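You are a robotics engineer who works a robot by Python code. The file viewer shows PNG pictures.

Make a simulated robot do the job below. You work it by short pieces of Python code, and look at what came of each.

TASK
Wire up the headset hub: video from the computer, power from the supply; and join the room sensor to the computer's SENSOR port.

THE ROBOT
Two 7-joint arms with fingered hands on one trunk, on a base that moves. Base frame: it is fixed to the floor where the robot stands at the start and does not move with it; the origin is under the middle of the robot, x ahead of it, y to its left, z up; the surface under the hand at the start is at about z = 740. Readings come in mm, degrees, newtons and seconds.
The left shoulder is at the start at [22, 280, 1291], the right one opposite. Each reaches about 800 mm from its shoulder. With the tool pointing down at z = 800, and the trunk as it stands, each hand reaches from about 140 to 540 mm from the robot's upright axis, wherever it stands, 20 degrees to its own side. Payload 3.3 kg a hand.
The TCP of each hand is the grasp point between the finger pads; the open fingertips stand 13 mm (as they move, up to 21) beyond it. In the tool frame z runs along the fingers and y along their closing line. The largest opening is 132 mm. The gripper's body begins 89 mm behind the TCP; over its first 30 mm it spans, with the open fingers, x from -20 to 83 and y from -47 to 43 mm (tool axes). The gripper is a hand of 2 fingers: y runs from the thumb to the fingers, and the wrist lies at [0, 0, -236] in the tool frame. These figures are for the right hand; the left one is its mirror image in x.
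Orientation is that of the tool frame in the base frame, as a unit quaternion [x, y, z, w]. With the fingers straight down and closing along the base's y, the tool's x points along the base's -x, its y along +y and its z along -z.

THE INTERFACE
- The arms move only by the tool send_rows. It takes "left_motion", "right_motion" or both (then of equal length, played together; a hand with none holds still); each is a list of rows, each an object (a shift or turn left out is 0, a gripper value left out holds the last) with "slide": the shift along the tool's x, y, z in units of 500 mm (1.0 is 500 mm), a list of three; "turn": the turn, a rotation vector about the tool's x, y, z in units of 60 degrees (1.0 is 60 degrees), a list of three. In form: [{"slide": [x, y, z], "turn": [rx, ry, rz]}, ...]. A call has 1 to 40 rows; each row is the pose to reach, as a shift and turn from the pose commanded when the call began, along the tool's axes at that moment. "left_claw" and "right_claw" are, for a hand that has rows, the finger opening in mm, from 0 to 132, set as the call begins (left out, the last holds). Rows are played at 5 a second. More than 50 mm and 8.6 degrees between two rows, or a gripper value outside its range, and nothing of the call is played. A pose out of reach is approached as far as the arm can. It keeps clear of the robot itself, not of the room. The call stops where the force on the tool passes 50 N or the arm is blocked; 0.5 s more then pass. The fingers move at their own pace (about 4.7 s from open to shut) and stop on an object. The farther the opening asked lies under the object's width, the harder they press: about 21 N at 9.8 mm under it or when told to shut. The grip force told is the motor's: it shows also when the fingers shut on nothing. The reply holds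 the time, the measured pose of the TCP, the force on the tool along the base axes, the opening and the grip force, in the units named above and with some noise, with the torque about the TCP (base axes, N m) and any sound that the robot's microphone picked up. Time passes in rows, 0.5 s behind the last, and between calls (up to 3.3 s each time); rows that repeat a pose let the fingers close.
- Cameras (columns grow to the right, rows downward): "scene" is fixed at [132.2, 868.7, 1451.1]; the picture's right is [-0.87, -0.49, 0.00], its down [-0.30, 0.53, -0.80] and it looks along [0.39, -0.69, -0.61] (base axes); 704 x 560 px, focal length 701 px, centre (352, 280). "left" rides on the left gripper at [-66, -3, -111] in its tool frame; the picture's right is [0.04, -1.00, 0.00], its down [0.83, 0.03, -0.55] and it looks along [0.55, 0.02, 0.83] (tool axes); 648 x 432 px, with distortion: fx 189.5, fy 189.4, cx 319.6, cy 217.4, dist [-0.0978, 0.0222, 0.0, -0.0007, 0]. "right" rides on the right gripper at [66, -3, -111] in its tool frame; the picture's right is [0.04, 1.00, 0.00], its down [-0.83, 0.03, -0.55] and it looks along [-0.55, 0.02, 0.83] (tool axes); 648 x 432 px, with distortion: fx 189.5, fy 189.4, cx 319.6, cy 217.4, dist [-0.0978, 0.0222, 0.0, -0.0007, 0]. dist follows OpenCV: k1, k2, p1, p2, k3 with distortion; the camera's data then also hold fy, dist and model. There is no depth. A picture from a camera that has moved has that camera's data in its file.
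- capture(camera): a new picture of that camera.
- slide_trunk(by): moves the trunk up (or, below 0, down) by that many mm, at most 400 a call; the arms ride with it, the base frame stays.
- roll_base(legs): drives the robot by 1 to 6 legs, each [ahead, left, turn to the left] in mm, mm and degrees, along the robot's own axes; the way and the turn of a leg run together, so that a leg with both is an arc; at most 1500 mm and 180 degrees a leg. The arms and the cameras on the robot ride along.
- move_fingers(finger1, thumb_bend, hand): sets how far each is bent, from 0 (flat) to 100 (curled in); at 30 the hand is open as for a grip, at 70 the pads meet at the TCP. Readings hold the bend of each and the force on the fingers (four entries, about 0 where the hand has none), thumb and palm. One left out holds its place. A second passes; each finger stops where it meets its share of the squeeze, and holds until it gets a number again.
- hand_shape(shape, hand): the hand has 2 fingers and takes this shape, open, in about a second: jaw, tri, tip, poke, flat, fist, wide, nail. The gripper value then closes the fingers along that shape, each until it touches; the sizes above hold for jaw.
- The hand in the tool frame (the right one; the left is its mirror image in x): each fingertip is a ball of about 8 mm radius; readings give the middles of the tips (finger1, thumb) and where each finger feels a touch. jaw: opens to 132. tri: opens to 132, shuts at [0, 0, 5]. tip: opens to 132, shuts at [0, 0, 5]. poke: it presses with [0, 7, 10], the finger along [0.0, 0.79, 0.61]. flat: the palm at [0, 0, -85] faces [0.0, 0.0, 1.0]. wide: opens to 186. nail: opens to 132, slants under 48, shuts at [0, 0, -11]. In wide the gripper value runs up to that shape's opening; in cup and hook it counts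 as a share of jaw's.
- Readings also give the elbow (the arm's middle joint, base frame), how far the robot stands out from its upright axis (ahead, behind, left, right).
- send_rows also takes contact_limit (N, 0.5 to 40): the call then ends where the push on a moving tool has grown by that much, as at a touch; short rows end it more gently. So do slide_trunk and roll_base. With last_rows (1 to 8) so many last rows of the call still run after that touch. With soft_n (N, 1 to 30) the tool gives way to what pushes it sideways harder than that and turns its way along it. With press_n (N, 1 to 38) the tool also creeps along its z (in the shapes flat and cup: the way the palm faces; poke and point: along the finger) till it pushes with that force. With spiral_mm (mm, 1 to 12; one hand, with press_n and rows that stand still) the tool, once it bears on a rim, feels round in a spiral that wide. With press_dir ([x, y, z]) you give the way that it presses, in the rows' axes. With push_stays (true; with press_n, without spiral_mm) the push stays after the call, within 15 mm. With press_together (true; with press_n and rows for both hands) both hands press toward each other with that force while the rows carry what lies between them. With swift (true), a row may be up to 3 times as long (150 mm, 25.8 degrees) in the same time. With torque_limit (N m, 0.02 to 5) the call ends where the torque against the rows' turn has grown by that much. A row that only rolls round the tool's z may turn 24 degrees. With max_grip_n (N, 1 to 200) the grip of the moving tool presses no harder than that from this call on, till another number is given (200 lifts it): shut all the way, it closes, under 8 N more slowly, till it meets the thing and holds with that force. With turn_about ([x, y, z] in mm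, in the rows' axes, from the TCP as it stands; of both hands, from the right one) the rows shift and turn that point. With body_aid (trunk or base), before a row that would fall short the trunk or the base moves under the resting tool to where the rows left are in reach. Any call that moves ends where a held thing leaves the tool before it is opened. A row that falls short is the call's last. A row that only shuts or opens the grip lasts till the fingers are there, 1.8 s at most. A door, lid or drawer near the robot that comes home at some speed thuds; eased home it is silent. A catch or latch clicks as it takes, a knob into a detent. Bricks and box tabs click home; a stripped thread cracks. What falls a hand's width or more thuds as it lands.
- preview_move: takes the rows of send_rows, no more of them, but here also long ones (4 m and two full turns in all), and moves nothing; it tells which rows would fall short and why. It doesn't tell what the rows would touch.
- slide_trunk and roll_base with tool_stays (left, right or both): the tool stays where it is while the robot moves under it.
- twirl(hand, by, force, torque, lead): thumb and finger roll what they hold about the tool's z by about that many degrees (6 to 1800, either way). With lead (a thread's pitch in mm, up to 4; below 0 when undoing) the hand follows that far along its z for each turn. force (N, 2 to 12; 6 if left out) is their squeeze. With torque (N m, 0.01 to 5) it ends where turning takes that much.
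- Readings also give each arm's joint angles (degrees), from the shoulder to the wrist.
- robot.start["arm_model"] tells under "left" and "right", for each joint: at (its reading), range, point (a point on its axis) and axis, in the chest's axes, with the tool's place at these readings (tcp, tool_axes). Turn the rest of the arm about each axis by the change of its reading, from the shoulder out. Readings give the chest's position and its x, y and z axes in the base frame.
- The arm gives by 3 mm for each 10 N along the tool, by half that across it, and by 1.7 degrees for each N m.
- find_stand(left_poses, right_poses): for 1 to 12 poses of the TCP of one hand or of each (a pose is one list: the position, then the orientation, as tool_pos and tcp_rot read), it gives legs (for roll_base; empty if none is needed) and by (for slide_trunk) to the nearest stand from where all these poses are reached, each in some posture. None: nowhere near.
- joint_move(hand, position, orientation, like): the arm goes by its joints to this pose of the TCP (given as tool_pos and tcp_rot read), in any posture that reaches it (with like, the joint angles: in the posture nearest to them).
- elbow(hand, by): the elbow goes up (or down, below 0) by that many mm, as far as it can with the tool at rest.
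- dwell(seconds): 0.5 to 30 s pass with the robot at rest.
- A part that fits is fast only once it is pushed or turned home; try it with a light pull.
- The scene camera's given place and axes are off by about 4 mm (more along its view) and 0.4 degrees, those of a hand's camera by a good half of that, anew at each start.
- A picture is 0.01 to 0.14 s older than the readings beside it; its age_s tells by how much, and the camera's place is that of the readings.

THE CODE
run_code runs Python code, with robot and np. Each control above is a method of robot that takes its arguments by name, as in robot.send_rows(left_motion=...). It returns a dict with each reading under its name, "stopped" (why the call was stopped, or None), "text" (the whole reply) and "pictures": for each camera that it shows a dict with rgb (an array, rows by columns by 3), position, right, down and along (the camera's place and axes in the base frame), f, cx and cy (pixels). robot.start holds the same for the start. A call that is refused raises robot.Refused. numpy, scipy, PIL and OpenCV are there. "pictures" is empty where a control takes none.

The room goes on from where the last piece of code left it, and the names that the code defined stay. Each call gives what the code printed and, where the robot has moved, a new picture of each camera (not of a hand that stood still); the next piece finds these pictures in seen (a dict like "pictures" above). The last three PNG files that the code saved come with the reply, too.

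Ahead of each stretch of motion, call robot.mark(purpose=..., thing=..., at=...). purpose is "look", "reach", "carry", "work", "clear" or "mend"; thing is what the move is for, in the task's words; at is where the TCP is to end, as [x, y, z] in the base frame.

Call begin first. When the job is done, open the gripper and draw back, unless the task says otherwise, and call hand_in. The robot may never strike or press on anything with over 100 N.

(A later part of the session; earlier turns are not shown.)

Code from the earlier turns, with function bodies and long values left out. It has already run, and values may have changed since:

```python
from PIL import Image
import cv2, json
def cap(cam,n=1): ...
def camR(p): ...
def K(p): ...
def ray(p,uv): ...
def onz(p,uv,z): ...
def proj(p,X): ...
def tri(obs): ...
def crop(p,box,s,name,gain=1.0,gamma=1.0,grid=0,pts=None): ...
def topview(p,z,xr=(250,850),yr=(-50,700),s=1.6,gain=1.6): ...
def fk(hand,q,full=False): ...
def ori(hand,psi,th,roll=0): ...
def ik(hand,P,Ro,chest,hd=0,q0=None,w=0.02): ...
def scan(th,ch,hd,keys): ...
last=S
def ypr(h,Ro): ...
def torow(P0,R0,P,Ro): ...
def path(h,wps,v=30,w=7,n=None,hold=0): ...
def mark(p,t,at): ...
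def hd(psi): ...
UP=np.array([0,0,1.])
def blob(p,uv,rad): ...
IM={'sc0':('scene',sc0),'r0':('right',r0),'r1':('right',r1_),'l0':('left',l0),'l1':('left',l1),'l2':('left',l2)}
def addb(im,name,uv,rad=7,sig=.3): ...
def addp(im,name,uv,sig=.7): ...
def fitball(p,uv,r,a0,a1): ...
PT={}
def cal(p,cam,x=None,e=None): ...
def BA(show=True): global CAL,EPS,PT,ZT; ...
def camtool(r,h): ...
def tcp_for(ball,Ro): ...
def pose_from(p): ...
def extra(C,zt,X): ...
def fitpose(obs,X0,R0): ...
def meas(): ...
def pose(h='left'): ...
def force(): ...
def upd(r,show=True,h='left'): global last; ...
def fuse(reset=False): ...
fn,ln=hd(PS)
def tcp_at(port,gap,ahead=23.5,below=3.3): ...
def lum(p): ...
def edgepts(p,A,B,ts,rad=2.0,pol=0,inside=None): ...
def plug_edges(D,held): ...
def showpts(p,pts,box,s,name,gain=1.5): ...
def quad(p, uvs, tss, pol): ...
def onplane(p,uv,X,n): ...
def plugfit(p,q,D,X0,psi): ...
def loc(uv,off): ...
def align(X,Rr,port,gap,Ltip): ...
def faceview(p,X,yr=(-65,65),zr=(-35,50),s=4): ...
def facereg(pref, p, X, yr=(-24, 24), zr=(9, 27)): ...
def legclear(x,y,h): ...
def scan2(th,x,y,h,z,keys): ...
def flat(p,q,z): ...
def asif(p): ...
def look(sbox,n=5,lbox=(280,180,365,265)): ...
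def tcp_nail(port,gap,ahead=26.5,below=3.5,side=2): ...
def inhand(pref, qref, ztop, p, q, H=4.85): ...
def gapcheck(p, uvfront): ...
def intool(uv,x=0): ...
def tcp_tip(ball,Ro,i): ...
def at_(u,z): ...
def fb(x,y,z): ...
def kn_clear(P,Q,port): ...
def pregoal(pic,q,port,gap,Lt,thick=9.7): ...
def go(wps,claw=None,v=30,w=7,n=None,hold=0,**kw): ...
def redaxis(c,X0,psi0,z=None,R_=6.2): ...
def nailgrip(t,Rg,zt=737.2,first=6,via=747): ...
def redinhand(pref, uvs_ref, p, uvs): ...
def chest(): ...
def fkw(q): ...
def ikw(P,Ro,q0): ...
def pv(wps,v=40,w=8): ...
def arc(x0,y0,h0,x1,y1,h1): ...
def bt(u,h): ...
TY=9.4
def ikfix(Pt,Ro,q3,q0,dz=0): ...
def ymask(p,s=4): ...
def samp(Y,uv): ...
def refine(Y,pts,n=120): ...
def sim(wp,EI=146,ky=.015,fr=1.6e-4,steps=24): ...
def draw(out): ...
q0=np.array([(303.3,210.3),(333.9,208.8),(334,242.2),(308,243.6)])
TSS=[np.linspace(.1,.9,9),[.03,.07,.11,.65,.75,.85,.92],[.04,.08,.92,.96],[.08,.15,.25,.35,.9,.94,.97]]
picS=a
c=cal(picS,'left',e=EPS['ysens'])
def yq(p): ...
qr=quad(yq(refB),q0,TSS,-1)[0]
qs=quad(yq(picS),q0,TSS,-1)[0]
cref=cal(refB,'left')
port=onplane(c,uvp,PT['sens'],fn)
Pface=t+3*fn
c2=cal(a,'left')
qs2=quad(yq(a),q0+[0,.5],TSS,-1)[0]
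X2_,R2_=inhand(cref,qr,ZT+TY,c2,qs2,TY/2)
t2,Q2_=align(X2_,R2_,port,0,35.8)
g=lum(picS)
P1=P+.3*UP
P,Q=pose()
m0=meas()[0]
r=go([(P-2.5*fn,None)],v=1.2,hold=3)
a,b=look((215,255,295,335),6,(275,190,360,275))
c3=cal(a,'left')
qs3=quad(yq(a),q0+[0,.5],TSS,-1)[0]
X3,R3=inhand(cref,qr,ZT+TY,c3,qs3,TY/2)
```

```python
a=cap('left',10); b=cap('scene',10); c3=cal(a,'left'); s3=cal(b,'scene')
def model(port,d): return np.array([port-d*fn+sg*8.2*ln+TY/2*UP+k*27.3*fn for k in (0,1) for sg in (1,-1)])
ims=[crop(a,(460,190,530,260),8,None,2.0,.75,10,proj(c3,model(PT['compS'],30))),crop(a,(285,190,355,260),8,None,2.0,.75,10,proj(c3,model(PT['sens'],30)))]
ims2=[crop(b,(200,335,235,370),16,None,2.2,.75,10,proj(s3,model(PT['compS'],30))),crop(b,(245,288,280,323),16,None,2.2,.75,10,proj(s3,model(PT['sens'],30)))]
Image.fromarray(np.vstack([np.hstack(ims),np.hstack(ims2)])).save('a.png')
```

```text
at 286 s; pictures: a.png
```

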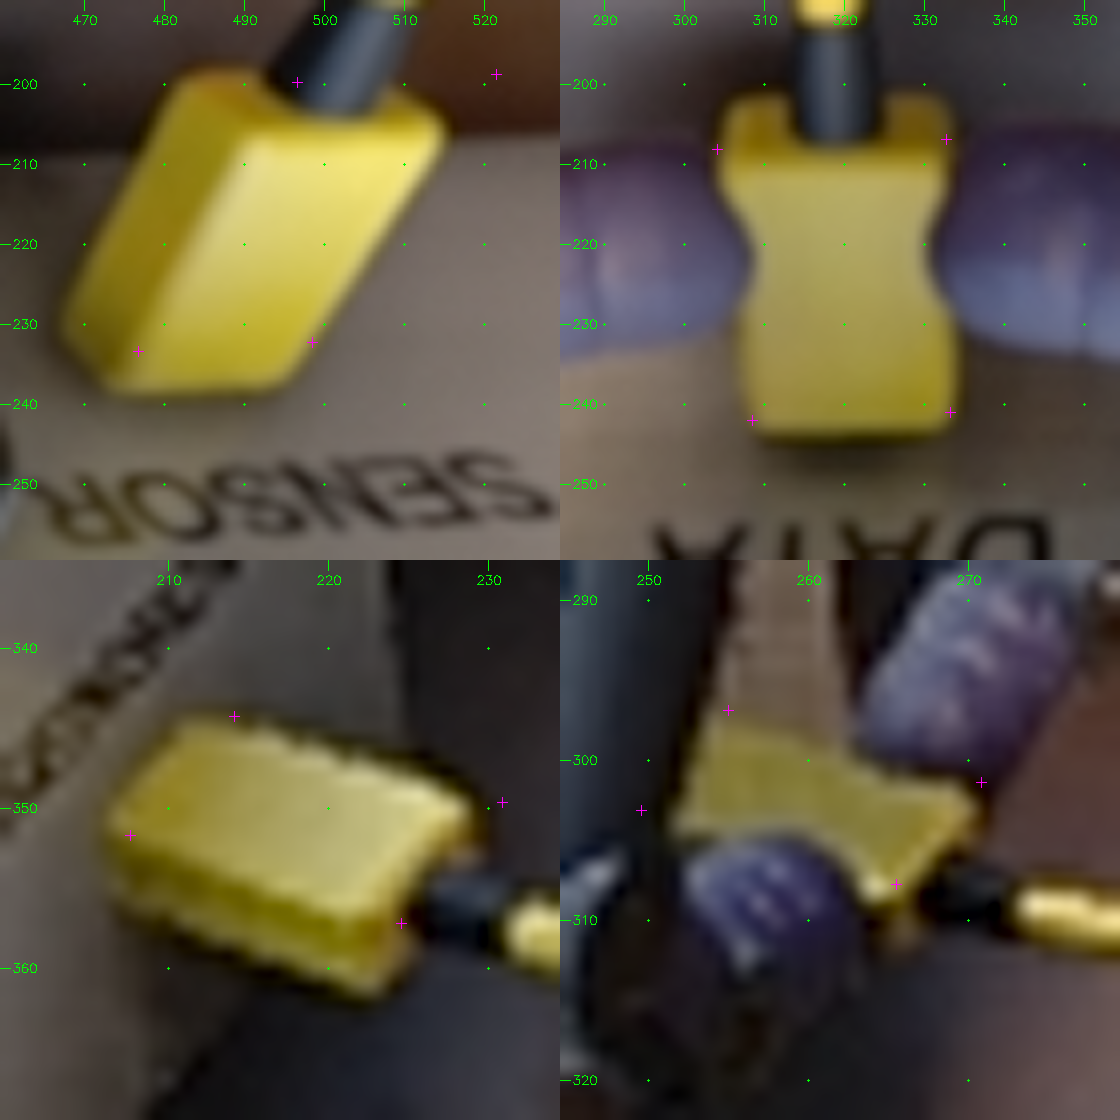

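```python
print(list(IM.keys()))
def fview(p,port,s=14,w=22,lo=-12,hi=26):
    ys=np.arange(w,-w,-1/s); zs=np.arange(hi,lo,-1/s); G_=port+ys[None,:,None]*ln+zs[:,None,None]*UP
    uv=proj(p,G_.reshape(-1,3)).reshape(len(zs),len(ys),2).astype(np.float32)
    im=cv2.remap(p.get('rgbf',p['rgb']).astype(np.float32),uv[...,0],uv[...,1],cv2.INTER_CUBIC); im=(np.clip(im/np.percentile(im,97),0,1)**.7*255).astype(np.uint8).copy()
    for z_ in range(-10,26,5):
        Y=int((hi-z_)*s); cv2.line(im,(0,Y),(im.shape[1],Y),(0,160,0),1); cv2.putText(im,str(z_),(2,Y-2),0,.45,(0,255,0),1)
    return im
k2=list(IM.keys())[-2]; cy2=cal(IM[k2][1],'left',e=EPS[k2])
Image.fromarray(np.vstack([np.hstack([fview(cy2,PT['compS']),fview(c3,PT['compS'])]),np.hstack([fview(c,PT['sens']),fview(c3,PT['sens'])])])).save('a.png')
```

```text
['sc0', 'r0', 'r1', 'l0', 'l1', 'l2', 'l3', 'l9', 'l15', 'l16', 'l18', 'l17', 'l22', 'l25', 'l26', 'l27', 'l32', 'l35', 'l37', 'l43', 'l57', 'ysens']
at 286 s; pictures: a.png
```

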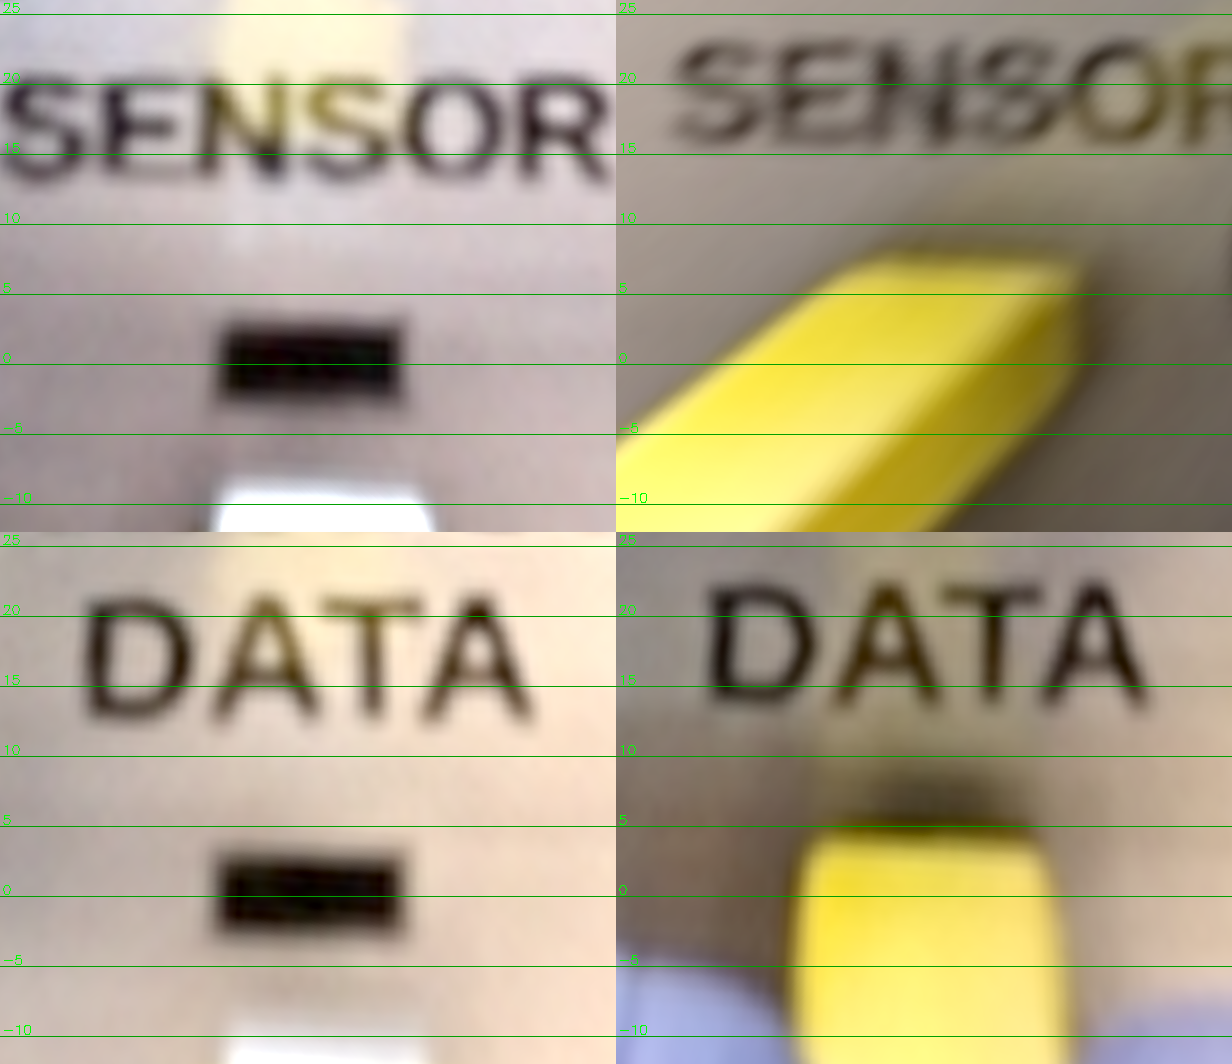

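```python
P,Q=pose(); m0=meas()[0]
r=go([(P+7.0*fn,None)],v=1.6,hold=2); print('moved',(meas()[0]-m0)@fn,r.get('left_mean force'),last['left_finger forces'],[x for x in r['text'].split('\n') if 'heard' in x])
a=cap('left',8); c4=cal(a,'left')
Image.fromarray(np.hstack([fview(c4,PT['compS']),fview(c4,PT['sens'])])).save('a.png')
```

```text
t 287.9 P [654.77 229.27 763.58] ypr [ 5.07  3.82 -0.2 ] F [-8.7  -1.    0.49] T [ 0.02 -0.12 -0.03] open 11.8 grip 20.5 q [ 78.  39. -93.  41. -71.   0.  27.]
moved 1.2810734717045487 [-8.7, -1.0, 0.49] [18.2, 0.0, 0.0, 0.0, 17.9, 0.0] []
at 288 s; pictures: scene, a.png
```

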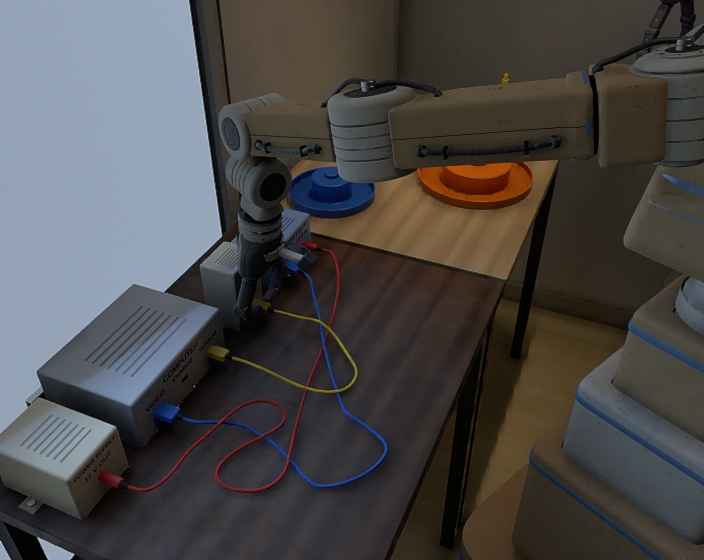

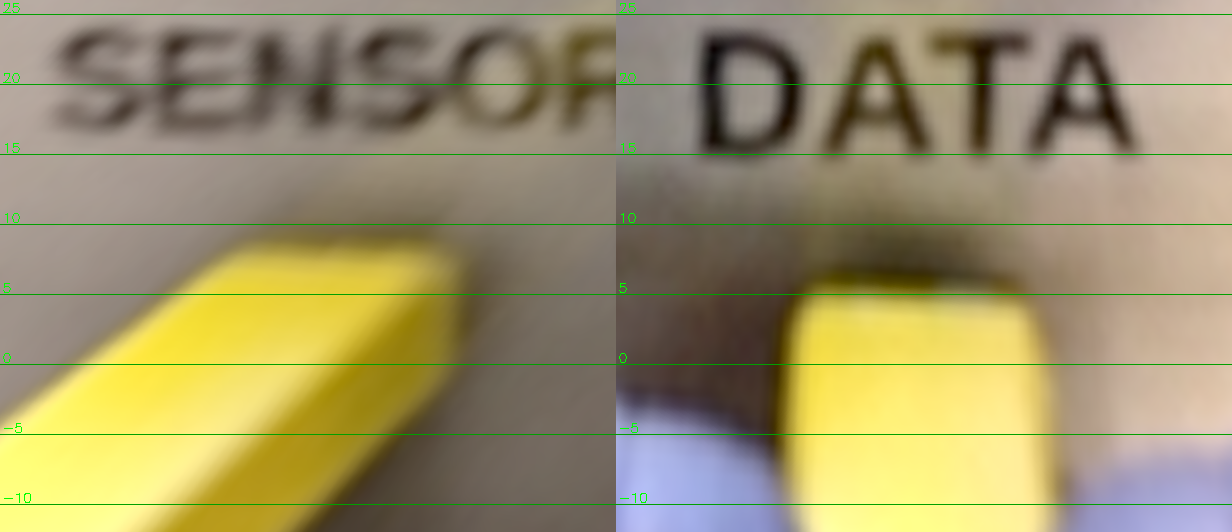

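```python
P,Q=pose(); P0_=P-3.8*fn
end=P0_-170*fn+135*UP-40*ln
mark('clear','sensor lead, room sensor end',end)
wps=[(P0_-14*fn+22*UP,None),(P0_-70*fn+70*UP-5*ln,None),(end,None)]
print(pv(wps,25,7))
go([(P0_,None)],claw=28,n=2,hold=3)
print(last['left_fingertips'],last['left_finger forces'])
if last['left_opening']>24 and max(last['left_finger forces'])<1 and pv(wps,25,7)[1].startswith('every'):
    go(wps,v=22)
```

```text
(12, 'every row is in reach')
t 289.1 P [653.5  230.65 764.31] ypr [ 5.01  3.94 -0.33] F [ 0.01  0.15 -0.15] T [ 0.02  0.02 -0.02] open 29.1 grip 0.1 q [ 78.  41. -92.  44. -71.  -0.  28.]
[[-0.2, 21.5, -11.4], [0.5, -22.6, -12.4]] [0.0, 0.0, 0.1, 0.0, 0.0, 0.0]
t 292.1 P [487.23 171.12 898.22] ypr [ 5.11  3.98 -0.4 ] F [-0.1  0.1 -0.5] T [0.02 0.01 0.01] open 29.5 grip 0.1 q [ 115.   58. -116.  123.  -78.    3.   88.]
at 292 s; pictures: scene, left
```

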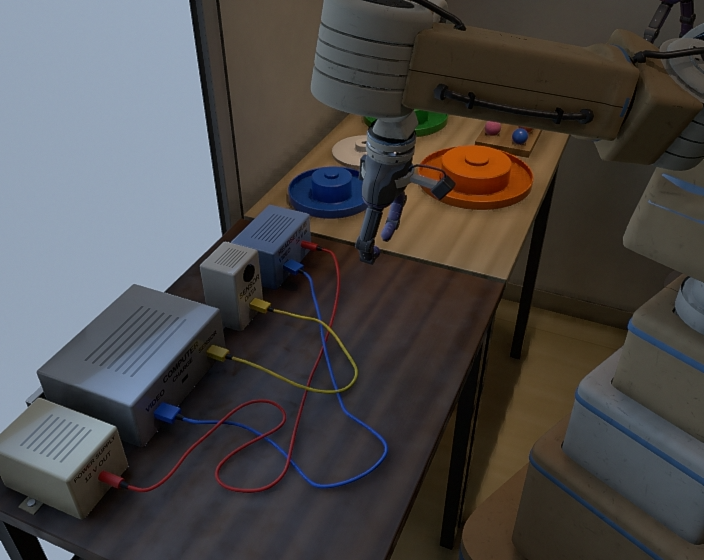

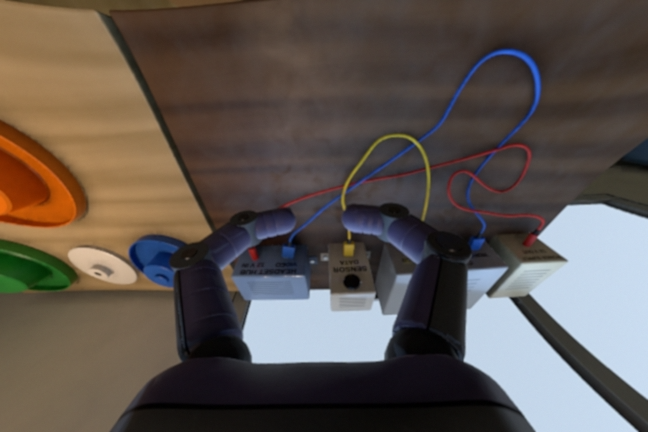

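```python
sc=cap('scene',10)
crop(sc,(70,215,350,510),4,'a.png',1.9,.75)
s0=robot.start['pictures']['scene']['rgb'].astype(np.float32)
Image.fromarray(np.hstack([crop(s0,(0,0,704,560),1,None,1.4,.8),crop(sc,(0,0,704,560),1,None,1.4,.8)])).save('b.png')
```

```text
at 292 s; pictures: a.png, b.png
```

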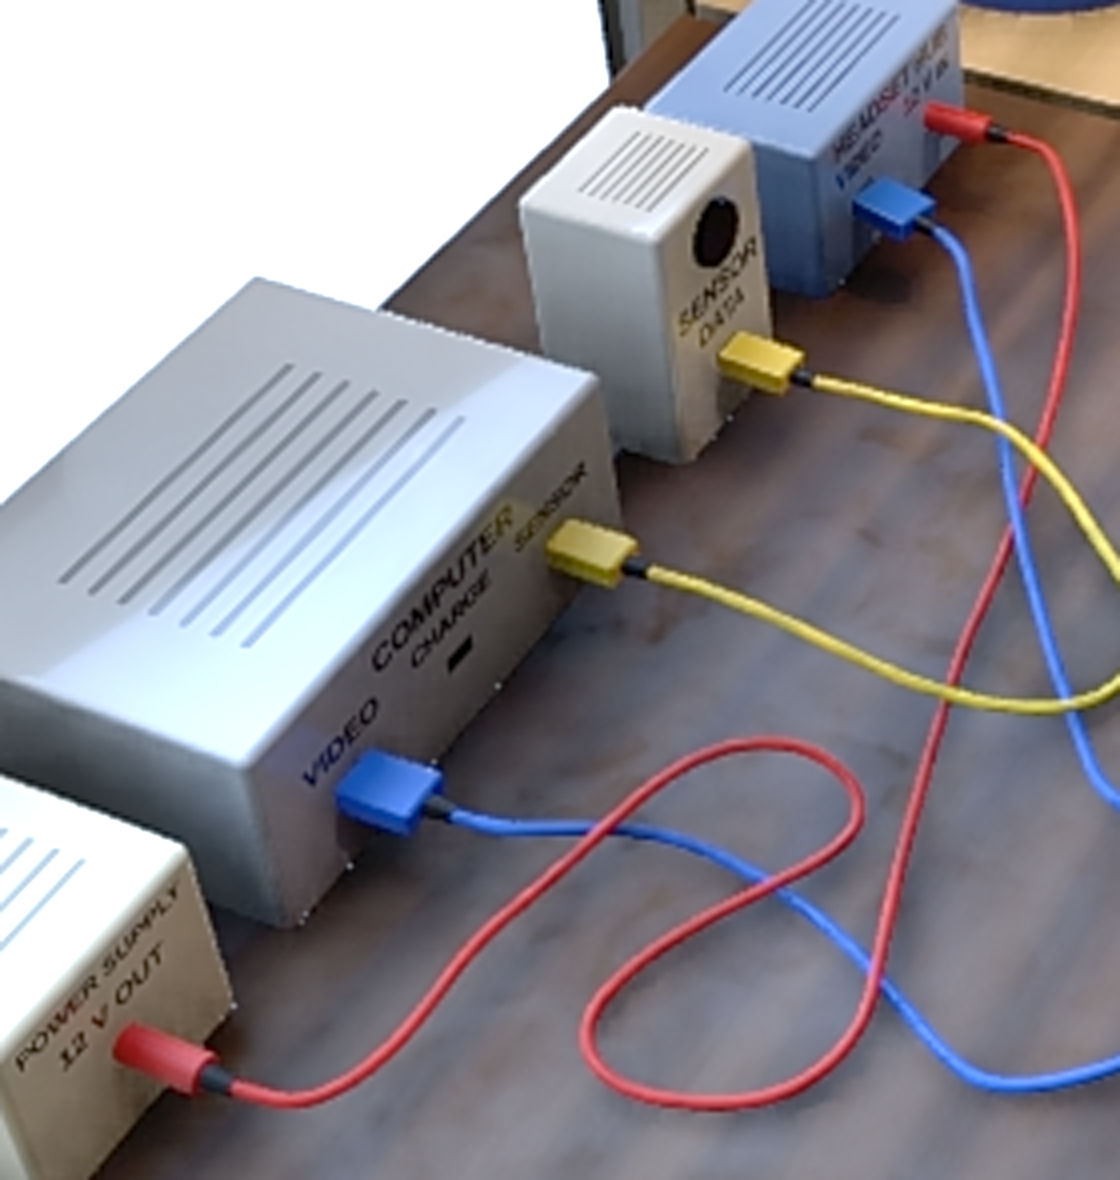

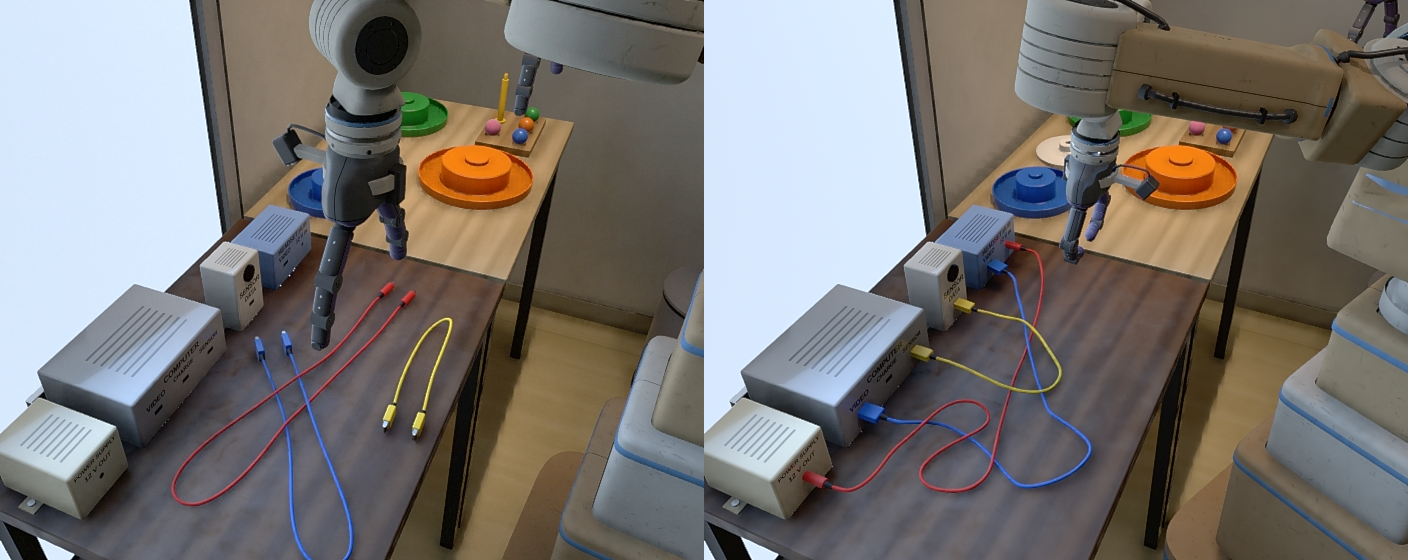

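Request:
hand_in()

```text
Handed in.
```

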